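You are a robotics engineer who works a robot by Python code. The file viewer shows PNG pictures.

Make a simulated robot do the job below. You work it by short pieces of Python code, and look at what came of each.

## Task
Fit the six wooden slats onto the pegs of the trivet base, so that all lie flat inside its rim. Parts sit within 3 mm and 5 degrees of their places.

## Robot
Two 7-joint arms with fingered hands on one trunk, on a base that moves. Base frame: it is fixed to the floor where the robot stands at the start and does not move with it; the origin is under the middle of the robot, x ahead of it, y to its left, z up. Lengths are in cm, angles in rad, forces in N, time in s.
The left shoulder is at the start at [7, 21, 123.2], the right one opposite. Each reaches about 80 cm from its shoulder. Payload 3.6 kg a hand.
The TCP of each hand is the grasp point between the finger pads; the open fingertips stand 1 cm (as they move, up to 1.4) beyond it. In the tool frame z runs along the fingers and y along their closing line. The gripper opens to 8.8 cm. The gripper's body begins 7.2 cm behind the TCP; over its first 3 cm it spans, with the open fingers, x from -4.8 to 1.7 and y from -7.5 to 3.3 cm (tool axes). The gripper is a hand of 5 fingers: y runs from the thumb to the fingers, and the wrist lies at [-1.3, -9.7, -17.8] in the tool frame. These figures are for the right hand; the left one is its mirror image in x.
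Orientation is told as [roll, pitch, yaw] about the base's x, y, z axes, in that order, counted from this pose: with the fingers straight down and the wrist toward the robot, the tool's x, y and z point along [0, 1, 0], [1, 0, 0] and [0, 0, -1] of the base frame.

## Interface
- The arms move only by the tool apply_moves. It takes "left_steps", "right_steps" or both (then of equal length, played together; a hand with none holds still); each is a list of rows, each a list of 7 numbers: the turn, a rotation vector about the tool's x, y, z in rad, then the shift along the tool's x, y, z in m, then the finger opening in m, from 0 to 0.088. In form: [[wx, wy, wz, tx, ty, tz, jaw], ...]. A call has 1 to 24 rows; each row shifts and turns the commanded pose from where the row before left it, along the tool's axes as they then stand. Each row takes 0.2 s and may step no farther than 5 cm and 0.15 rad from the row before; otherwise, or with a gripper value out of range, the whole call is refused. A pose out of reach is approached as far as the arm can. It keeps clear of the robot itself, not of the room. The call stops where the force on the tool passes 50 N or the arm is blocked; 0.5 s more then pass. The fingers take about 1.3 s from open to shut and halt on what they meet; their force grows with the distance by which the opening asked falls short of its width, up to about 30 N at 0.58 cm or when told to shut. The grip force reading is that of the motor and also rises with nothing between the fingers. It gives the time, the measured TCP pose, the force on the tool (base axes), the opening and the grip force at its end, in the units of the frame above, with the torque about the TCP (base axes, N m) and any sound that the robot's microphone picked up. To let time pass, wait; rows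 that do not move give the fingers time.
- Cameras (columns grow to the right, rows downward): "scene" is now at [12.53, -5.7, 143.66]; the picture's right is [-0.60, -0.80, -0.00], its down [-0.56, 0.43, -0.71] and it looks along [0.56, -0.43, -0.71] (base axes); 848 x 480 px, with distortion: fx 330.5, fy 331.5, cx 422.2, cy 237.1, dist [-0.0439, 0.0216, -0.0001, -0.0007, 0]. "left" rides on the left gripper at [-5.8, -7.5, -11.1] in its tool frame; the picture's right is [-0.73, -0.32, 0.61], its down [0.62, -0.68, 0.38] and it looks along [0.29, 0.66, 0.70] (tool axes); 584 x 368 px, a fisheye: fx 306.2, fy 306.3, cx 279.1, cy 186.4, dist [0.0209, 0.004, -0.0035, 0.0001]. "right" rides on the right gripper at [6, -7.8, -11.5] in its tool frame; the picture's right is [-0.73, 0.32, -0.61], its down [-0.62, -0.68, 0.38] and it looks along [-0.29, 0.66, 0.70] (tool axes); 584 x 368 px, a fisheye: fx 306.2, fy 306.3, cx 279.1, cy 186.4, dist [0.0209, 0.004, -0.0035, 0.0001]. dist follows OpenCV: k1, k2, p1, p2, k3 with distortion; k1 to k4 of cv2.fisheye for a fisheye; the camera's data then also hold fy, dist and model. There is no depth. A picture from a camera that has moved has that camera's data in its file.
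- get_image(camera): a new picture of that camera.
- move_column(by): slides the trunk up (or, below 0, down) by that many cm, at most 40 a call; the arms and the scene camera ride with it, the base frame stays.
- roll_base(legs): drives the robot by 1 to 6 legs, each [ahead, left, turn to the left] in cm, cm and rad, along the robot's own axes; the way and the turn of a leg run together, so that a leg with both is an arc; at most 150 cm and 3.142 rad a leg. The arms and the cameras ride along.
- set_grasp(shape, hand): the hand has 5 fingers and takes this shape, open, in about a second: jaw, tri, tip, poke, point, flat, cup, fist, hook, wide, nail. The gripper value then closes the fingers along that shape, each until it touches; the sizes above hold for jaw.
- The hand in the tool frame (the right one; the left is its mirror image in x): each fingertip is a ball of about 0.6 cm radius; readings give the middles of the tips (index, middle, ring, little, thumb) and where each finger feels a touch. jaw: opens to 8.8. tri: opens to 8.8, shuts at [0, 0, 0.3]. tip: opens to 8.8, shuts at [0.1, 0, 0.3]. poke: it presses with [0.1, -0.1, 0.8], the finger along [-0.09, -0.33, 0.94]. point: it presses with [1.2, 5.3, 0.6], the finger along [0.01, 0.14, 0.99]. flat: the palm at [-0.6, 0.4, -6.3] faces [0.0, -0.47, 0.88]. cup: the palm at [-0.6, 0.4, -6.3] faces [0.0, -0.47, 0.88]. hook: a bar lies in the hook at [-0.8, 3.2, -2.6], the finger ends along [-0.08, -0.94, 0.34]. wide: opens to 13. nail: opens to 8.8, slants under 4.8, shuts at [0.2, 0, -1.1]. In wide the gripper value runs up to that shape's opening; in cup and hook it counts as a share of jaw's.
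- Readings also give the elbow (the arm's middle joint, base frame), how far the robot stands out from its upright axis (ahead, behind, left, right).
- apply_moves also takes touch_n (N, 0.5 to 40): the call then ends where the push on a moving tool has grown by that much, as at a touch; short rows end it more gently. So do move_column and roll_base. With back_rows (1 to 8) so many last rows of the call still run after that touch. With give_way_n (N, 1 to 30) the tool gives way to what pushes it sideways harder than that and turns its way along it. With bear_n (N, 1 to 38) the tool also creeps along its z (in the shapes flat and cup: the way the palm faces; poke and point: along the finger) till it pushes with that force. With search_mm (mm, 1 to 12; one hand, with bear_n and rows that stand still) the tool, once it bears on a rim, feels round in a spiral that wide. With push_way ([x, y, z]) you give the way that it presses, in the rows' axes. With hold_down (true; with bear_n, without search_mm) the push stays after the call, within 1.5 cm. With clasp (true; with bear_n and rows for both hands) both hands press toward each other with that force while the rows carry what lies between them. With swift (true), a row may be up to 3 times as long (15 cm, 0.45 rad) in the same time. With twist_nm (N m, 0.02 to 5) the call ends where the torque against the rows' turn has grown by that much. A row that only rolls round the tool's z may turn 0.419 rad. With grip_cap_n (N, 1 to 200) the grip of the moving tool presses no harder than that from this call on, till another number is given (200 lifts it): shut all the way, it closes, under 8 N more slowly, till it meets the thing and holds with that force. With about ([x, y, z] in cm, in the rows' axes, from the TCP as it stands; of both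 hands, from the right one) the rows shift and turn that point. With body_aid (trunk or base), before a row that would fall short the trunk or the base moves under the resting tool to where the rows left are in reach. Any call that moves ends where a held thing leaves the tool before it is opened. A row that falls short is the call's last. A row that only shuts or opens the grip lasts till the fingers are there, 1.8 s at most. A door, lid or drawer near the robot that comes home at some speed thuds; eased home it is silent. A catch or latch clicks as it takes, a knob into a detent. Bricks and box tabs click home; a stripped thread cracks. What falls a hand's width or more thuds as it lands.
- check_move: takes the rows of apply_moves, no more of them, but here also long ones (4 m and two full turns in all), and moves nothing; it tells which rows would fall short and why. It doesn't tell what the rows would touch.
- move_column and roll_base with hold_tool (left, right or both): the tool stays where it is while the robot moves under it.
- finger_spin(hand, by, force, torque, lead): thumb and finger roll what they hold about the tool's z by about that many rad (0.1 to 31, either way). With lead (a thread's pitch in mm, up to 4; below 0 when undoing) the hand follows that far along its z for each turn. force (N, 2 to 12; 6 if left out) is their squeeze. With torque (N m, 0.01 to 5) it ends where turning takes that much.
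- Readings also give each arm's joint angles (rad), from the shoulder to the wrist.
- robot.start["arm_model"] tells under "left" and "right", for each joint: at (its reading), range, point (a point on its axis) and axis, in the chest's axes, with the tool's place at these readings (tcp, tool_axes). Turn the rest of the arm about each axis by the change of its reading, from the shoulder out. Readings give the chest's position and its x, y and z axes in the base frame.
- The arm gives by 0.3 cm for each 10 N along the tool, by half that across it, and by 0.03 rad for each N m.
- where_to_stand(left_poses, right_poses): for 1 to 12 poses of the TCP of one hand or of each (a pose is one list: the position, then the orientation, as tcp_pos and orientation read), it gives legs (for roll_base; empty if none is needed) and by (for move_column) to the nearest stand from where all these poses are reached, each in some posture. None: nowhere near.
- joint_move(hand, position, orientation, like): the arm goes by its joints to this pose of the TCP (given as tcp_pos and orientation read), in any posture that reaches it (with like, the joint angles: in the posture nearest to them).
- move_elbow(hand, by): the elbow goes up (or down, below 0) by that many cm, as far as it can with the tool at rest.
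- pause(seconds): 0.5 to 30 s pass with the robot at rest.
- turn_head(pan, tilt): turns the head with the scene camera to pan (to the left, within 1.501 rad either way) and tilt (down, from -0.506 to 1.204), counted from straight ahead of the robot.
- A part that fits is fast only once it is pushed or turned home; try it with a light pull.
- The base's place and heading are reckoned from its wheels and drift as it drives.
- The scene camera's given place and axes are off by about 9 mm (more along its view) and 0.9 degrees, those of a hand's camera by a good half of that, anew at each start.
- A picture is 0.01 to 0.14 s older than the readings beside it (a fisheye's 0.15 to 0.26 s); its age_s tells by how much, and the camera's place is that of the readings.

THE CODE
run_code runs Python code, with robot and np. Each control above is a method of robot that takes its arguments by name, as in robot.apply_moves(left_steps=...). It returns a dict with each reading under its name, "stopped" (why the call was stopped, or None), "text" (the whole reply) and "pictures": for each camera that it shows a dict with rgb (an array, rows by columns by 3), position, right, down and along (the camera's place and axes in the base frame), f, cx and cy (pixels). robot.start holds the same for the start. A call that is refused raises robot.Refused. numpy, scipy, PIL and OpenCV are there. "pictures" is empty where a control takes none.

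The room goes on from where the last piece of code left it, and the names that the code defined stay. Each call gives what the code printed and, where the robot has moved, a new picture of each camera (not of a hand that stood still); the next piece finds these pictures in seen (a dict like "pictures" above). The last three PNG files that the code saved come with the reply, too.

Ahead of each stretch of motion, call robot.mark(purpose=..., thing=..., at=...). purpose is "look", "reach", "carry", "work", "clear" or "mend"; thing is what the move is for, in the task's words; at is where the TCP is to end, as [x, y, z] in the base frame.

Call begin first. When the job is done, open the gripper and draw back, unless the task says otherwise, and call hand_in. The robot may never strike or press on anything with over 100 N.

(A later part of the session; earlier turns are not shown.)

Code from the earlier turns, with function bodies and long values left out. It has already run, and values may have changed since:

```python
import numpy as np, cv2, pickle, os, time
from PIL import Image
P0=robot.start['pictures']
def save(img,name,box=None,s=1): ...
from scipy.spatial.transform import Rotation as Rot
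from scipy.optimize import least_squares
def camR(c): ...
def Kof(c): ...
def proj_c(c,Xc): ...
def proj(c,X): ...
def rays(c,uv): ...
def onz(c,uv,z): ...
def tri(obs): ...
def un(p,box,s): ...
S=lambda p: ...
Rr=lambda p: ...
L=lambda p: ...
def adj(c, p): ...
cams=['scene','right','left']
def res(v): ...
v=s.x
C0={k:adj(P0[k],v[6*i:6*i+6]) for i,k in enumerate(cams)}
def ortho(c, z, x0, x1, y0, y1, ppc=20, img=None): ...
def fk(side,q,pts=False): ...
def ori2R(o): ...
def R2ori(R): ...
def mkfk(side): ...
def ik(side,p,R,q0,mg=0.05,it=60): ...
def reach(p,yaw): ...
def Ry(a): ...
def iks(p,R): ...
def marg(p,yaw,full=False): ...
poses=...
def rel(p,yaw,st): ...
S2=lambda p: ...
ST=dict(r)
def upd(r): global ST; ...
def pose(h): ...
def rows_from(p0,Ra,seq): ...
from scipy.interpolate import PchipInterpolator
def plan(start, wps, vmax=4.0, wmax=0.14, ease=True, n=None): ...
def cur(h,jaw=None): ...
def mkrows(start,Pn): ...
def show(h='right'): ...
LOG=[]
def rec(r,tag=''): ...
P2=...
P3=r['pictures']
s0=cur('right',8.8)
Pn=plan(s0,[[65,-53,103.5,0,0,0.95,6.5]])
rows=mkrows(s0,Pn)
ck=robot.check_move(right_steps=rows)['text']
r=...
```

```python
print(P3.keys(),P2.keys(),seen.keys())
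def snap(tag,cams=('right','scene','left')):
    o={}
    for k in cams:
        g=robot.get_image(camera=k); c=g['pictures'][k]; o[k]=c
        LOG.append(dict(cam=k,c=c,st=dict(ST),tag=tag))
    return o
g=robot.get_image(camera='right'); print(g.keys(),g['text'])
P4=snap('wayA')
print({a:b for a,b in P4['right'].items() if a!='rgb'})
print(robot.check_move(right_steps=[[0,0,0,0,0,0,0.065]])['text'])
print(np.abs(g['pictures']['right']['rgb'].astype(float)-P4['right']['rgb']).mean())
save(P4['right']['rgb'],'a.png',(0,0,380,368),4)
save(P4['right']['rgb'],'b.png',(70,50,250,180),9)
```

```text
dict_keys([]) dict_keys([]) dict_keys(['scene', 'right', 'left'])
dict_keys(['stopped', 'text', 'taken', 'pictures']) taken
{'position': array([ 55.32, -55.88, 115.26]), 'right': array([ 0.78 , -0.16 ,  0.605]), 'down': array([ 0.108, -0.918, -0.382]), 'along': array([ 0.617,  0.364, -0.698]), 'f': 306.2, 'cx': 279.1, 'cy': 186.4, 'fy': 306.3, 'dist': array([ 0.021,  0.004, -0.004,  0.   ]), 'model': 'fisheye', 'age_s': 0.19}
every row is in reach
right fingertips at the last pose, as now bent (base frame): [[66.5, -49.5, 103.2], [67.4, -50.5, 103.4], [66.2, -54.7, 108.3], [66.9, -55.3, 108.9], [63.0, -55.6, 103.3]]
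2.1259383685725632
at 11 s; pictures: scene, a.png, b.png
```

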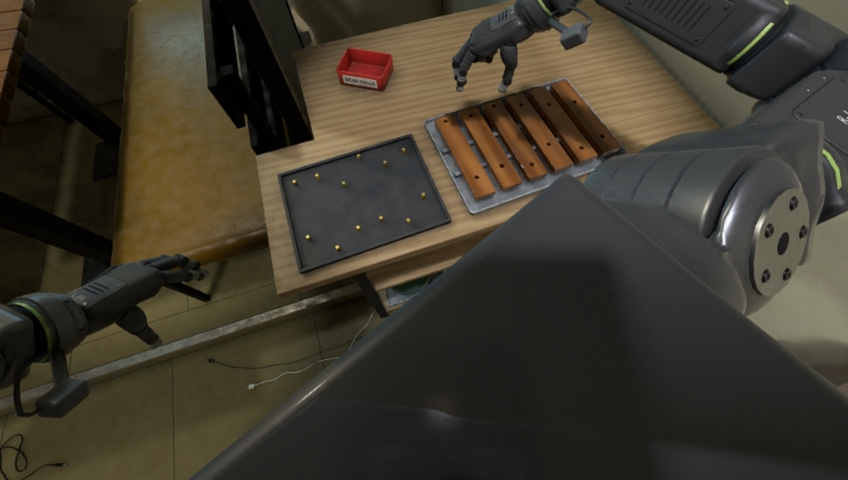

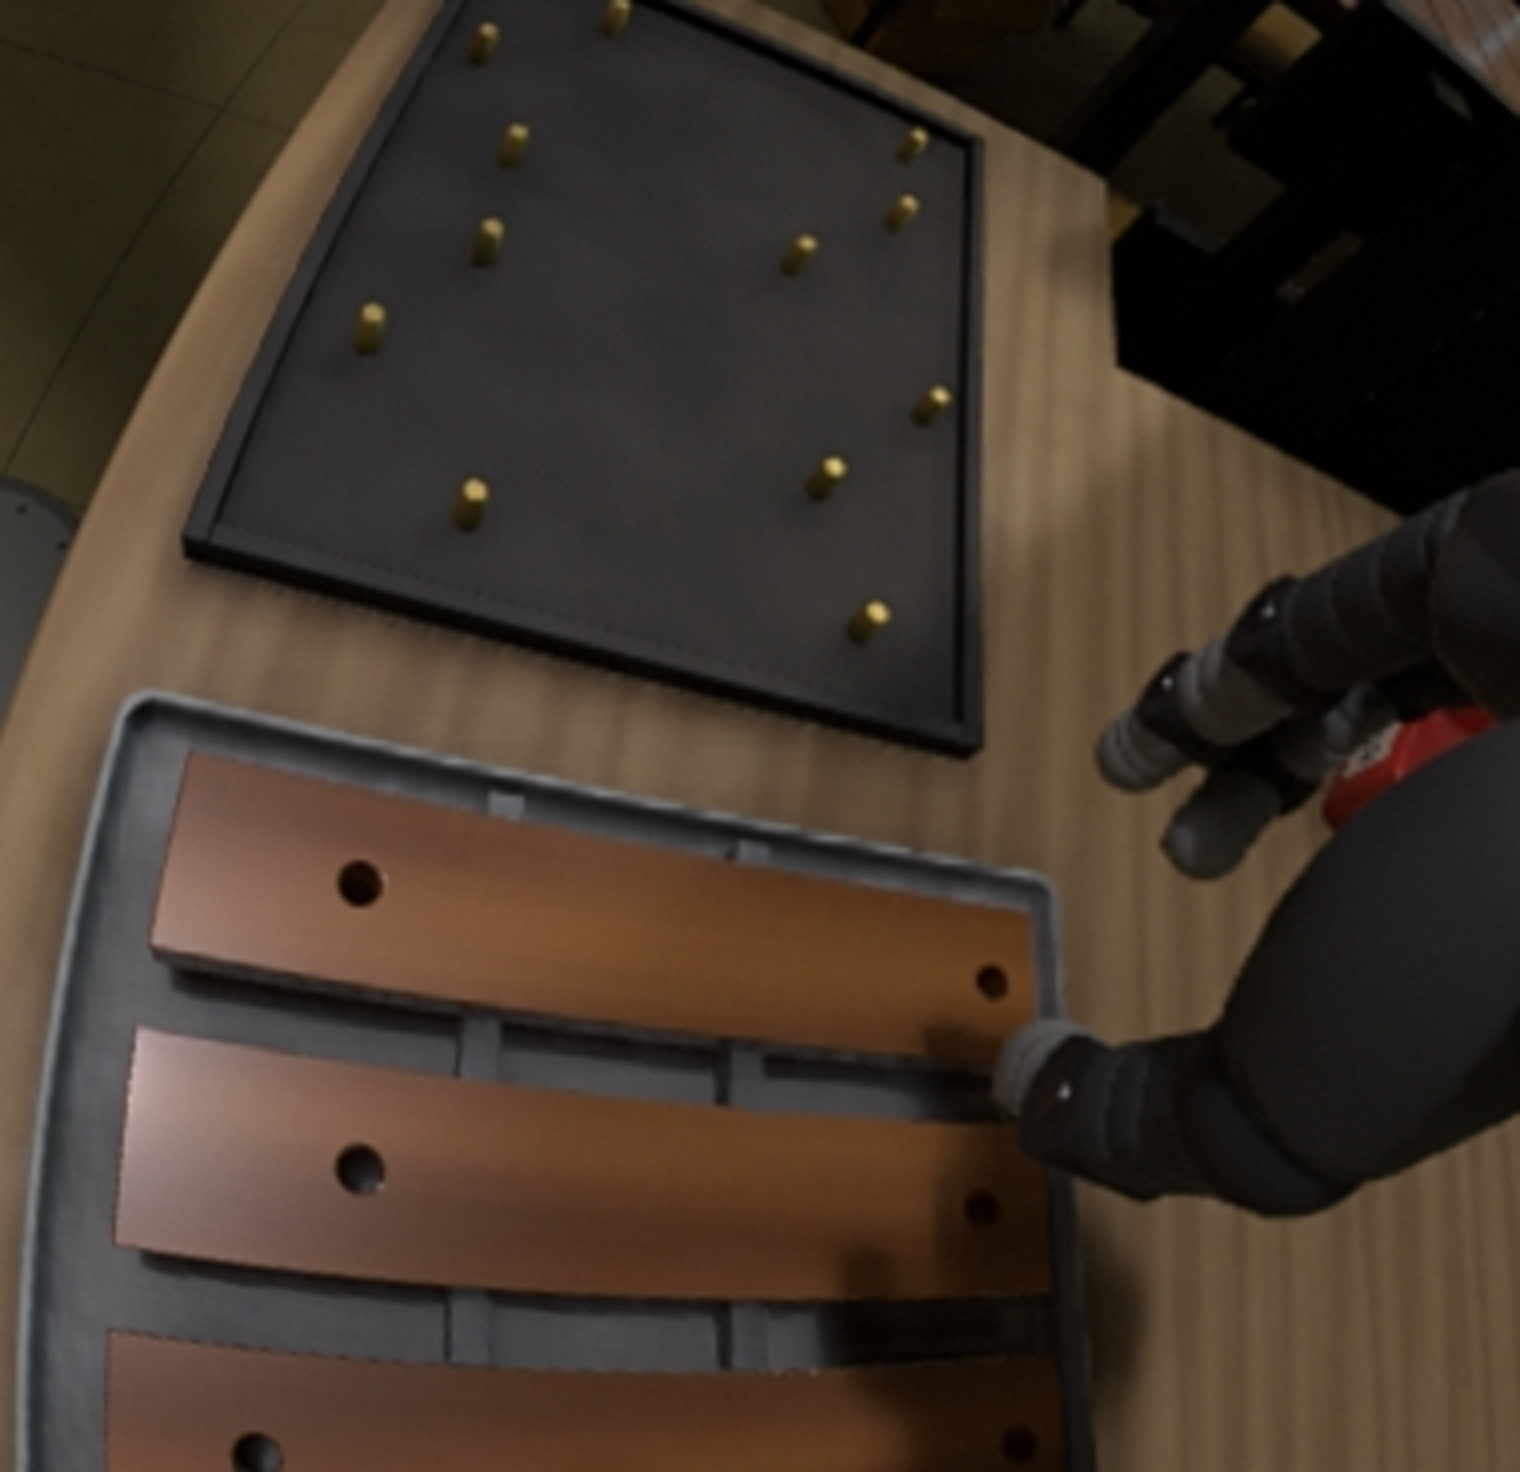

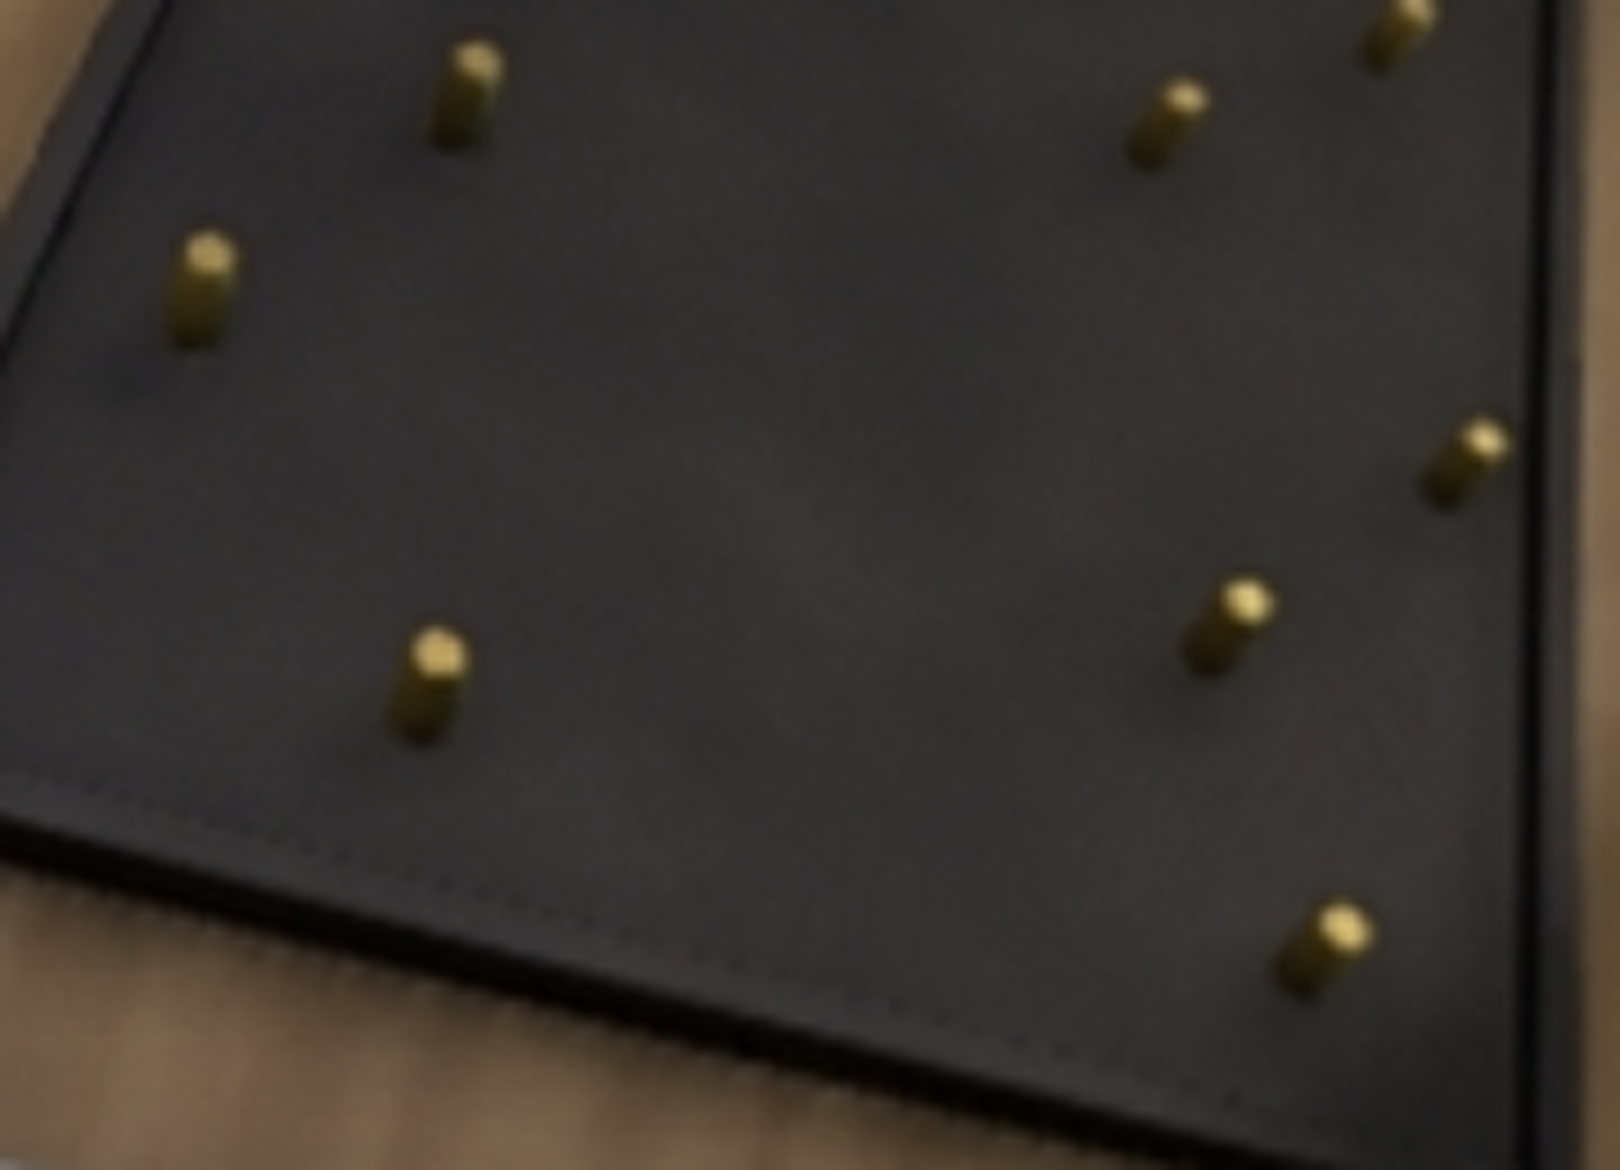

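```python
from scipy.ndimage import map_coordinates, gaussian_filter
def snap(tag,cams=('right','scene','left'),n=4):
    o={}
    for k in cams:
        cs=[robot.get_image(camera=k)['pictures'][k] for _ in range(n)]
        c=dict(cs[-1]); c['f32']=np.mean([a['rgb'].astype(np.float32) for a in cs],0); c['rgb']=np.clip(c['f32']+.5,0,255).astype(np.uint8)
        c['cam']=k; c['tag']=tag; c['st']=dict(ST); o[k]=c; LOG.append(c)
    return o
LOG=[]
P4=snap('wayA')
MNT={k:v[6*i:6*i+6].copy() for i,k in enumerate(cams)}
def cal(c): return adj(c,MNT[c['cam']])
for k in P0: P0[k]['cam']=k; P0[k]['f32']=P0[k]['rgb'].astype(np.float32); P0[k]['tag']='start'
PEG=np.c_[v[22:].reshape(-1,2)[:12],np.full(12,v[18])]
def px(xp,yp): return [85-yp/20,-5-xp/20]
HOLE=np.array([px(*a)+[90.14] for a in[(910,259),(877,554),(1020,283),(989,554),(1131,283),(1094,603),(1236,332),(1210,555),(1341,385),(1313,633),(1446,425),(1426,625)]])
def samp(img,uv):
    uv=np.asarray(uv); sh=uv.shape[:-1]; uv=uv.reshape(-1,2)
    if img.ndim==2: return map_coordinates(img,[uv[:,1],uv[:,0]],order=1,mode='nearest').reshape(sh)
    return np.stack([map_coordinates(img[...,i],[uv[:,1],uv[:,0]],order=1,mode='nearest') for i in range(3)],-1).reshape(sh+(3,))
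def inimg(c,uv,m=5): return m<uv[0]<c['rgb'].shape[1]-m and m<uv[1]<c['rgb'].shape[0]-m
def find_peg(c,X,rad=1.0):
    uv=proj(c,X)[0]
    if not inimg(c,uv): return None
    sc=c['f']/np.linalg.norm(X-c['position']); R=max(3,rad*sc)
    g=np.arange(-R-0.5*sc,R+0.5*sc,0.25); U,V=np.meshgrid(g+uv[0],g+uv[1])
    p=cv2.remap(c['f32'],U.astype(np.float32),V.astype(np.float32),cv2.INTER_CUBIC,borderMode=cv2.BORDER_REPLICATE)
    y=p[...,0]*.5+p[...,1]*.5; gold=(p[...,1]-p[...,2]>18)&(p[...,1]>0.72*p[...,0])
    ys=gaussian_filter(y*gold,0.6*sc*0.8)*(np.hypot(U-uv[0],V-uv[1])<R)
    i=np.unravel_index(ys.argmax(),ys.shape); near=np.hypot(U-U[i],V-V[i])<0.55*sc+0.7
    pk=y[near].max()
    if ys[i]<35: return None
    w=np.clip(y-(0.62*pk),0,0.15*pk)*near
    return np.array([(w*U).sum(),(w*V).sum()])/w.sum()
def find_hole(c,X,rad=0.8,R=np.eye(3),full=False):
    X=np.array(X,float); uv=proj(c,X)[0]
    if not inimg(c,uv,7): return None
    ch=c['f32'][...,0]-0.5*c['f32'][...,2]
    g=np.arange(-rad,rad+.01,0.04); A,B=np.meshgrid(g,g)
    g2=np.arange(-rad-0.8,rad+0.81,0.04); A2,B2=np.meshgrid(g2,g2)
    p=samp(ch,proj(c,X+A2.ravel()[:,None]*R[:,0]+B2.ravel()[:,None]*R[:,1])).reshape(A2.shape)
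    k=np.arange(-19,20)*0.04; rr=np.hypot(*np.meshgrid(k,k)); ker=((rr>0.55)&(rr<0.75))/((rr>0.55)&(rr<0.75)).sum()-(rr<0.4)/(rr<0.4).sum()
    s_=cv2.filter2D(p,-1,ker)*(np.hypot(A2,B2)<=rad); i=np.unravel_index(s_.argmax(),s_.shape)
    if s_[i]<6: return None
    cen=np.array([A2[i],B2[i]]); ang=np.linspace(0,2*np.pi,48,endpoint=False); rs=np.arange(0.15,0.85,0.01); dirs=np.c_[np.cos(ang),np.sin(ang)]
    for it in range(2):
        Pp=cen+dirs[:,None,:]*rs[None,:,None]
        pr=samp(ch,proj(c,X+Pp.reshape(-1,2)@R[:,:2].T)).reshape(48,-1)
        out=np.median(pr[:,rs>0.68],1); inn=pr[:,rs<0.4].min(1); mid=(out+inn)/2; pts=[]
        for a in range(48):
            j=np.where(pr[a]<mid[a])[0]
            if len(j) and j[-1]<len(rs)-2 and out[a]-inn[a]>4:
                j=j[-1]; pts.append(cen+dirs[a]*(rs[j]+0.01*(mid[a]-pr[a,j])/(pr[a,j+1]-pr[a,j]+1e-9)))
        if len(pts)<26: return None
        pts=np.array(pts); f=least_squares(lambda q:np.hypot(*(pts-q[:2]).T)-q[2],np.r_[cen,0.46],loss='soft_l1',f_scale=0.02); cen=f.x[:2]
    uv=proj(c,X+R[:,:2]@cen)[0]; rms=np.sqrt(np.mean(f.fun**2))
    if rms>0.07: return None
    return (uv,f.x[2],rms) if full else uv
def draw(c,pts,name,s=3,box=None,lines=()):
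    box=box or (0,0,c['rgb'].shape[1],c['rgb'].shape[0])
    im=cv2.resize(c['rgb'][box[1]:box[3],box[0]:box[2]],None,fx=s,fy=s,interpolation=cv2.INTER_CUBIC)
    T=lambda p:tuple(int(round(a*16)) for a in((np.array(p)-box[:2]+.5)*s-.5))
    for p in pts:
        if p is not None: cv2.circle(im,T(p),24,(0,255,255),-1,cv2.LINE_AA,4)
    for l in lines:
        for a,b in zip(l[:-1],l[1:]): cv2.line(im,T(a),T(b),(0,255,0),1,cv2.LINE_AA,4)
    Image.fromarray(im).save(name)
def detect(c,pegs=range(12),holes=range(12),W=None,rad=1.0):
    cc=cal(c) if W is None else W
    c['obs']={}
    for i in pegs:
        u=find_peg(cc,PEG[i],rad)
        if u is not None: c['obs'][('p',i)]=u
    for i in holes:
        u=find_hole(cc,HOLE[i],rad,full=True)
        if u is not None: c['obs'][('h',i)]=u[0]; c.setdefault('hr',{})[i]=np.round(u[1:],3)
for c in list(P0.values())+list(P4.values()):
    detect(c); cc=cal(c)
    print(c['tag'],c['cam'],{k[0]+str(k[1]):np.round(u-proj(cc,(PEG if k[0]=='p' else HOLE)[k[1]])[0],1).tolist() for k,u in c['obs'].items()},c.get('hr'))
draw(P4['right'],P4['right']['obs'].values(),'a.png',4,(0,0,380,368))
draw(P4['scene'],P4['scene']['obs'].values(),'b.png',4,(260,60,640,290))
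draw(P4['left'],P4['left']['obs'].values(),'c.png',6,(200,0,420,150))
```

```text
start scene {'p0': [-0.3, -0.4], 'p1': [-0.3, -0.4], 'p2': [-0.2, -0.3], 'p3': [-0.1, -0.4], 'p4': [-0.2, -0.4], 'p5': [0.0, -0.4], 'p6': [-0.0, -0.1], 'p7': [-0.0, -0.4], 'p8': [-0.0, -0.4], 'p9': [0.1, -0.5], 'p10': [-0.1, -0.3], 'p11': [0.1, -0.5], 'h0': [0.1, 0.1], 'h1': [-0.0, -0.1], 'h2': [-0.0, 0.1], 'h3': [-0.1, 0.2], 'h4': [0.1, -0.1], 'h5': [-0.1, 0.2], 'h6': [0.1, 0.1], 'h7': [0.2, 0.1], 'h8': [0.0, 0.0], 'h9': [-0.0, -0.1], 'h10': [0.2, 0.0], 'h11': [-0.1, 0.1]} {0: array([0.434, 0.04 ]), 1: array([0.424, 0.014]), 2: array([0.454, 0.034]), 3: array([0.424, 0.018]), 4: array([0.444, 0.044]), 5: array([0.439, 0.017]), 6: array([0.468, 0.036]), 7: array([0.437, 0.03 ]), 8: array([0.474, 0.034]), 9: array([0.431, 0.033]), 10: array([0.477, 0.029]), 11: array([0.432, 0.028])}
start right {'p0': [0.2, -0.9], 'p1': [-0.0, -0.6], 'p2': [0.3, -0.6], 'p3': [-0.0, -0.5], 'p4': [0.3, -0.6], 'p5': [0.1, -0.5], 'p6': [0.3, -0.4], 'p7': [0.3, -0.6], 'p8': [0.5, -0.3], 'p9': [0.3, -0.5], 'p10': [0.5, -0.6], 'p11': [0.5, -0.6], 'h0': [0.0, 0.1], 'h1': [0.0, 0.0], 'h2': [-2.3, -0.2], 'h3': [-0.3, 0.0], 'h4': [-2.4, 2.6], 'h5': [-0.0, 0.1], 'h11': [0.1, 0.2]} {0: array([0.41 , 0.011]), 1: array([0.399, 0.012]), 2: array([0.54 , 0.016]), 3: array([0.403, 0.012]), 4: array([0.501, 0.036]), 5: array([0.402, 0.013]), 11: array([0.413, 0.016])}
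start left {'p0': [-0.3, -0.2], 'p1': [-0.0, -0.3], 'p2': [-0.1, -0.3], 'p3': [0.1, -0.2], 'p4': [-0.0, -0.3], 'p5': [0.0, -0.2], 'p6': [-0.3, -0.4], 'p7': [0.1, -0.3], 'p8': [-0.1, -0.5], 'p10': [-0.2, -0.6], 'h0': [-0.1, -0.1]} {0: array([0.404, 0.008])}
wayA right {'p0': [-1.0, -4.8], 'p1': [-1.0, -6.6], 'p2': [-0.9, -5.2], 'p3': [-0.9, -4.9], 'p4': [-0.8, -5.5], 'p5': [-1.0, -5.4], 'p6': [-0.7, -5.9], 'p7': [-0.8, -6.0], 'p8': [-0.7, -6.3], 'p9': [-0.9, -6.4], 'p10': [-0.3, -6.4], 'p11': [-1.0, -7.0], 'h0': [-1.1, -5.7], 'h1': [-1.4, -7.2], 'h2': [-1.5, -6.6], 'h3': [-2.5, -8.0]} {0: array([0.434, 0.015]), 1: array([0.447, 0.007]), 2: array([0.427, 0.03 ]), 3: array([0.455, 0.012])}
wayA scene {'p0': [-1.8, 1.6], 'p1': [-1.7, 1.8], 'p2': [-1.5, 1.3], 'p3': [-1.3, 1.7], 'p4': [-1.4, 1.4], 'p5': [-1.2, 1.5], 'p6': [-1.6, 1.3], 'p7': [-1.2, 1.4], 'p8': [-1.2, 1.0], 'p9': [-0.9, 1.2], 'p10': [-1.3, 0.9], 'p11': [-1.1, 1.0], 'h0': [-1.3, 1.4], 'h1': [-1.3, 1.3], 'h2': [-1.4, 1.6], 'h3': [-1.3, 1.6], 'h4': [-1.4, 1.5], 'h5': [-1.4, 1.3], 'h6': [-1.3, 1.3], 'h7': [-1.1, 1.3], 'h8': [-1.2, 1.1], 'h9': [-1.4, 1.0], 'h10': [-0.9, 1.0], 'h11': [-1.3, 1.2]} {0: array([0.378, 0.016]), 1: array([0.393, 0.008]), 2: array([0.394, 0.022]), 3: array([0.414, 0.006]), 4: array([0.379, 0.03 ]), 5: array([0.394, 0.01 ]), 6: array([0.391, 0.017]), 7: array([0.406, 0.012]), 8: array([0.388, 0.019]), 9: array([0.414, 0.015]), 10: array([0.404, 0.024]), 11: array([0.383, 0.012])}
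wayA left {'p0': [3.3, -2.8], 'p1': [3.4, -3.2], 'p2': [2.9, -2.8], 'p3': [3.3, -3.4], 'p4': [2.8, -2.5], 'p5': [2.5, -3.4], 'p6': [-6.4, 1.0], 'p7': [2.2, -3.2], 'p8': [1.9, -2.2]} None
at 11 s; pictures: a.png, b.png, c.png
```

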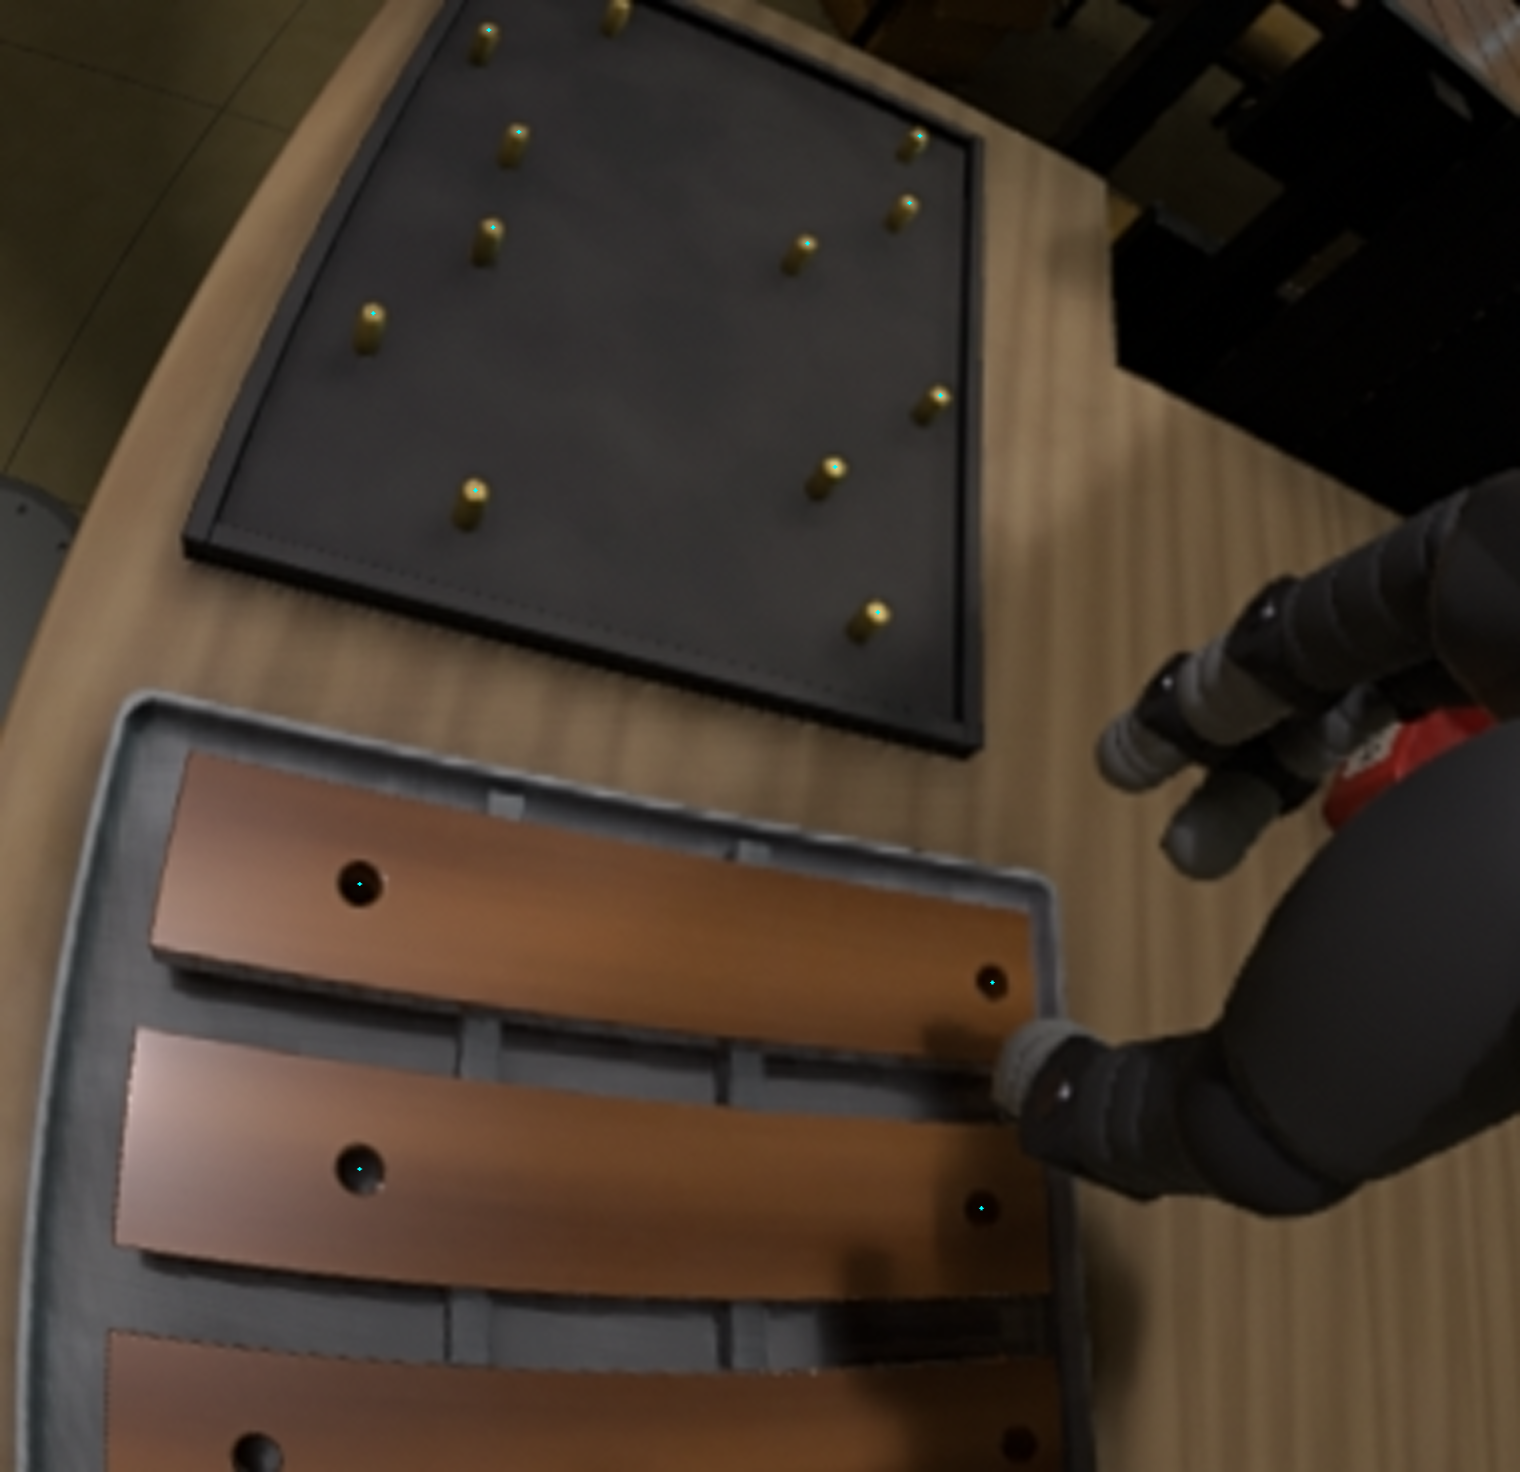

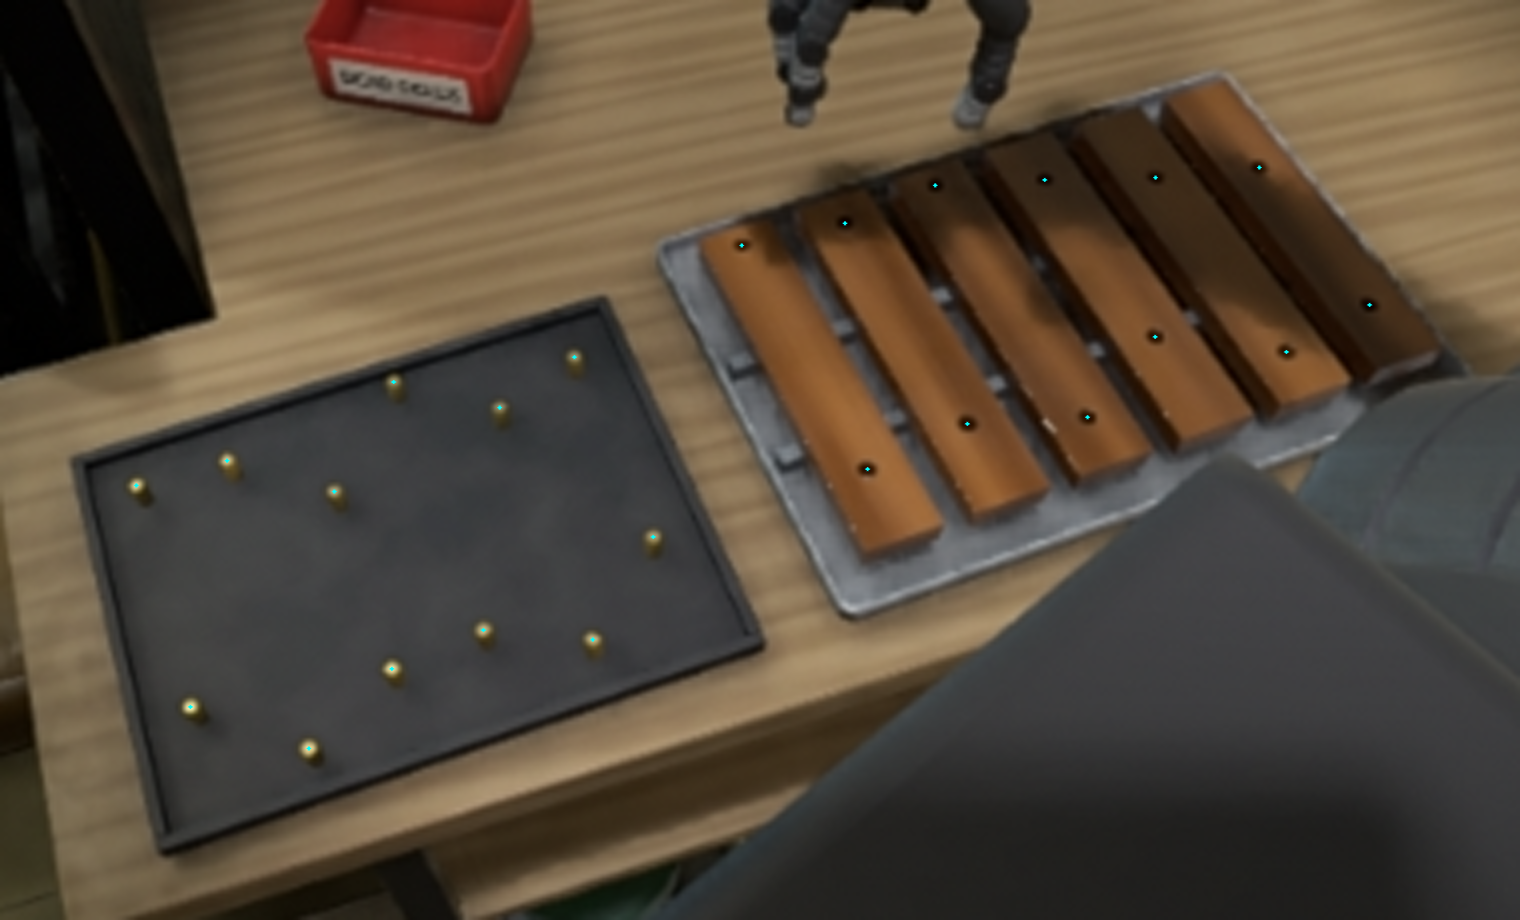

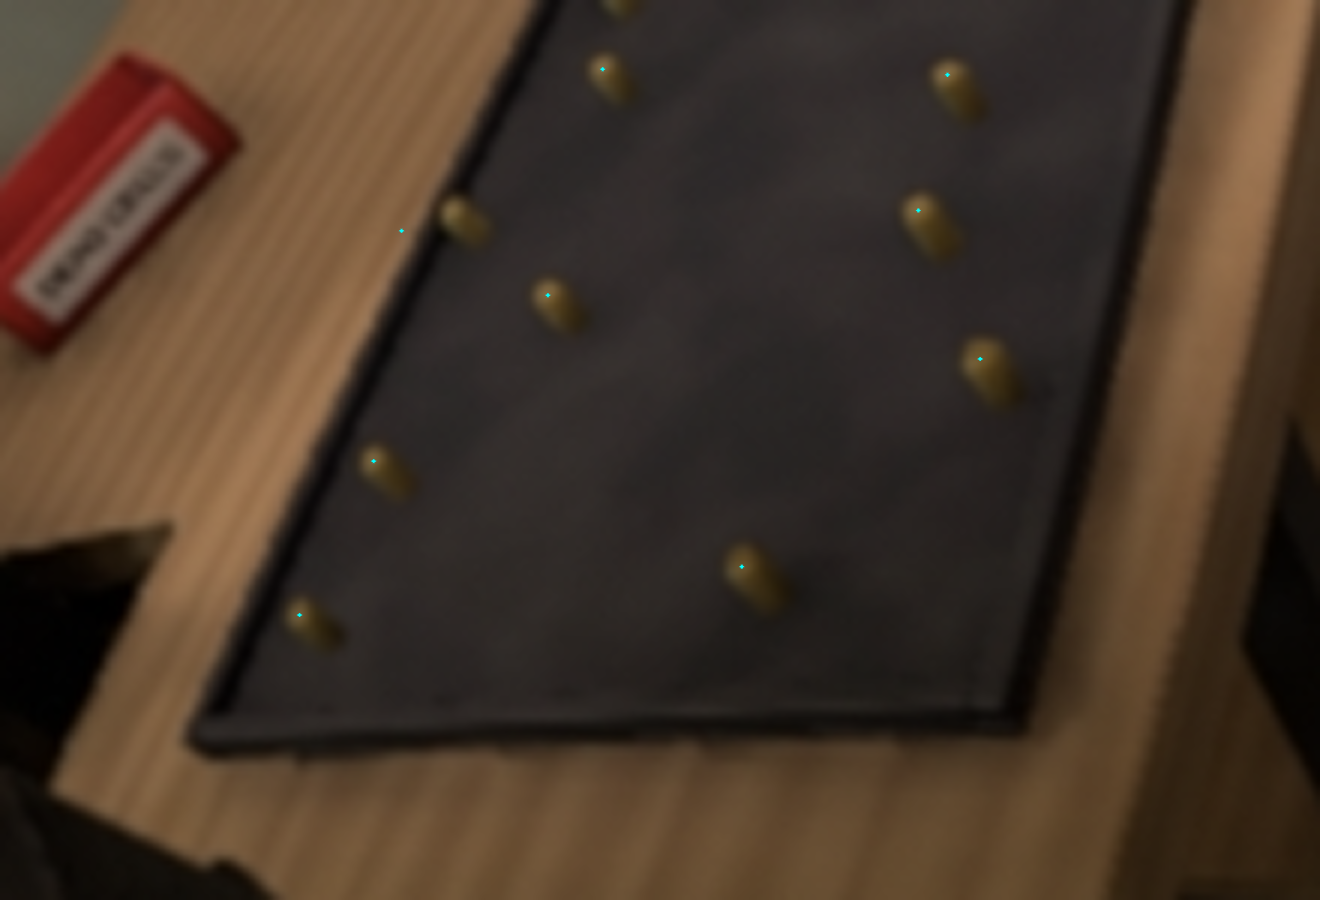

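```python
for k in(('h',2),('h',4)): P0['right']['obs'].pop(k,None)
P4['left']['obs'].pop(('p',6),None); P4['right']['obs'].pop(('p',1),None)
VIEWS=list(P0.values())+list(P4.values())
def xf(c,o):
    R=Rot.from_euler('z',o[2]).as_matrix(); c=dict(c); ctr=np.array([60,-40,0.])
    c['position']=R@(c['position']-ctr)+ctr+[o[0],o[1],0]
    for k in('right','down','along'): c[k]=R@c[k]
    return c
ODO=np.zeros(3)
SIG={'scene':[.5,.5,.7,.009,.009,.009],'right':[.3,.3,.4,.005,.005,.005],'left':[.3,.3,.4,.005,.005,.005]}
def BA(views,verbose=True,sp=0.02,sr=0.0005):
    global MNT,PEG,HOLE,ODO
    nv=len(views)
    def unpack(x):
        m={k:x[6*i:6*i+6] for i,k in enumerate(cams)}; odo=x[18:21]
        pg=np.c_[x[23:47].reshape(12,2),np.full(12,x[21])]; hl=np.c_[x[47:71].reshape(12,2),np.full(12,x[22])]
        return m,odo,pg,hl,x[71:].reshape(nv,6)
    def rs(x,split=False):
        m,odo,pg,hl,dv=unpack(x); o=[]
        for c,d in zip(views,dv):
            cc=adj(c,m[c['cam']]+d)
            if c['tag']=='start': cc=xf(cc,odo)
            ks=list(c['obs']); X=np.array([(pg if k[0]=='p' else hl)[k[1]] for k in ks])
            e=proj(cc,X)-np.array([c['obs'][k] for k in ks])
            o.append(e if split else (e/(0.3 if c['cam']=='left' else 0.18)).ravel())
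        if split: return o
        return np.r_[np.concatenate(o),np.concatenate([m[k]/SIG[k] for k in cams]),odo/[1,1,.02],(dv/([sp]*3+[sr]*3)).ravel()]
    x0=np.r_[np.concatenate([MNT[k] for k in cams]),ODO,PEG[0,2],HOLE[0,2],PEG[:,:2].ravel(),HOLE[:,:2].ravel(),np.zeros(6*nv)]
    s=least_squares(rs,x0,x_scale='jac'); MNT,ODO,PEG,HOLE,dv=unpack(s.x)
    sd=np.sqrt(np.diag(np.linalg.inv(s.jac.T@s.jac)))
    if verbose:
        print('cost',s.cost,len(s.fun)-len(x0))
        for i,k in enumerate(cams): print(k,MNT[k]*[1,1,1,57.3,57.3,57.3],sd[6*i:6*i+6]*[1,1,1,57.3,57.3,57.3])
        print('odo',ODO,'z',s.x[21:23],sd[21:23],'xy sd',sd[23:25],sd[47:49])
        for c,e,d in zip(views,rs(s.x,True),dv): print(c['tag'],c['cam'],len(e),'rms %.2f max %.2f'%(np.sqrt((e**2).mean()),np.abs(e).max()),list(c['obs'])[np.abs(e).max(1).argmax()],d*[1,1,1,57.3,57.3,57.3])
    return s
def pairs():
    for nm,A in(('peg',PEG),('hole',HOLE)):
        for i in range(6):
            d=A[2*i]-A[2*i+1]; print(nm,i,A[2*i,:2],A[2*i+1,:2],'L %.3f ang %.2f'%(np.linalg.norm(d),np.degrees(np.arctan2(d[1],d[0]))))
s=BA(VIEWS); pairs()
```

```text
cost 35.599804847235404 148
scene [-0.81   0.186 -0.942  0.471 -1.08  -0.053] [0.138 0.144 0.193 0.098 0.098 0.113]
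right [-0.392  0.183  0.051 -0.159 -0.011  0.15 ] [0.138 0.102 0.167 0.095 0.08  0.095]
left [ 0.269  0.12  -1.183 -0.355 -0.121  0.161] [0.137 0.117 0.161 0.133 0.111 0.116]
odo [-0.092  0.029  0.003] z [89.479 90.408] [0.159 0.16 ] xy sd [0.064 0.069] [0.101 0.105]
start scene 24 rms 0.09 max 0.27 ('p', 6) [-0.011  0.003  0.003 -0.016 -0.032  0.015]
start right 17 rms 0.09 max 0.22 ('p', 6) [ 0.008 -0.001 -0.012  0.015  0.004 -0.008]
start left 11 rms 0.13 max 0.33 ('p', 0) [ 0.01  -0.     0.002 -0.002  0.013  0.006]
wayA right 15 rms 0.07 max 0.15 ('p', 0) [-0.009  0.001  0.012 -0.017 -0.004  0.009]
wayA scene 24 rms 0.05 max 0.14 ('h', 4) [ 0.01  -0.003 -0.004  0.017  0.029 -0.015]
wayA left 8 rms 0.21 max 0.36 ('p', 0) [-0.009  0.001 -0.005 -0.002 -0.014 -0.004]
peg 0 [ 73.014 -18.028] [ 60.749 -16.409] L 12.371 ang -7.52
peg 1 [ 72.238 -22.346] [ 56.415 -20.28 ] L 15.957 ang -7.44
peg 2 [ 68.114 -26.23 ] [ 58.219 -24.961] L 9.976 ang -7.31
peg 3 [ 72.664 -31.252] [ 58.049 -29.342] L 14.739 ang -7.45
peg 4 [ 68.746 -35.149] [ 55.302 -33.409] L 13.556 ang -7.38
peg 5 [ 69.759 -39.715] [ 58.689 -38.27 ] L 11.163 ang -7.44
hole 0 [ 71.335 -50.122] [ 56.68  -48.482] L 14.746 ang -6.39
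hole 1 [ 70.126 -55.511] [ 56.646 -53.992] L 13.565 ang -6.43
hole 2 [ 70.135 -61.057] [ 54.244 -59.228] L 15.996 ang -6.56
hole 3 [ 67.717 -66.294] [ 56.618 -65.025] L 11.171 ang -6.52
hole 4 [ 65.11  -71.524] [ 52.834 -70.133] L 12.355 ang -6.46
hole 5 [ 63.112 -76.807] [ 53.19  -75.724] L 9.981 ang -6.23
at 11 s; pictures: none, as the robot has not moved
```

```python
def gam(im,g=0.6): return (255*(np.clip(im,0,255)/255.)**g).astype(np.uint8)
def plane(c,O,U,V,ur,vr,ppc=60,g=0.7,grid=0.5):
    us=np.arange(ur[0],ur[1],1/ppc); vs=np.arange(vr[1],vr[0],-1/ppc); A,B=np.meshgrid(us,vs)
    uv=proj(c,np.array(O)+A.ravel()[:,None]*U+B.ravel()[:,None]*V).astype(np.float32)
    im=gam(cv2.remap(c['f32'],uv[:,0].reshape(A.shape),uv[:,1].reshape(A.shape),cv2.INTER_CUBIC),g).copy()
    if grid:
        for u in np.arange(np.ceil(ur[0]/grid)*grid,ur[1],grid):
            for w in np.arange(np.ceil(vr[0]/grid)*grid,vr[1],grid):
                cv2.circle(im,(int(round((u-ur[0])*ppc)),int(round((vr[1]-w)*ppc))),2 if(abs(u)<1e-6 or abs(w)<1e-6) else 1,(255,0,255) if(abs(u)<1e-6 or abs(w)<1e-6) else(0,255,255),-1)
    return im
EZ=np.array([0,0,1.])
cR=cal(P4['right']); cS=cal(P4['scene']); cL=cal(P4['left'])
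ims=[]
for c,i in((cR,11),(cR,10),(cR,9),(cL,1),(cL,3)):
    d=PEG[i]-c['position']; U=np.cross(d,EZ); U/=np.linalg.norm(U); print(np.degrees(np.arctan2(-d[2],np.hypot(d[0],d[1]))))
    ims.append(plane(c,PEG[i],U,EZ,(-1,1),(-2.5,1),150,0.6))
Image.fromarray(np.hstack(ims)).save('a.png')
u=(HOLE[0]-HOLE[1]); u/=np.linalg.norm(u); w=np.cross(EZ,u)
Image.fromarray(np.vstack([plane(cR,HOLE[1],u,w,(-6,18),(-9,4),60),])).save('b.png')
cS0=xf(cal(P0['scene']),ODO); cL0=xf(cal(P0['left']),ODO); cR0=xf(cal(P0['right']),ODO)
Image.fromarray(np.vstack([plane(c,HOLE[1]+sg*1.98*w,u,EZ,(-6,18),(-3.5,1),60) for c,sg in((cS,1),(cS0,1),(cL0,1),(cR,-1))])).save('c.png')
```

```text
54.61977672681757
49.261934740867
48.43223932015582
39.25061731411937
38.543016002145706
at 11 s; pictures: a.png, b.png, c.png
```

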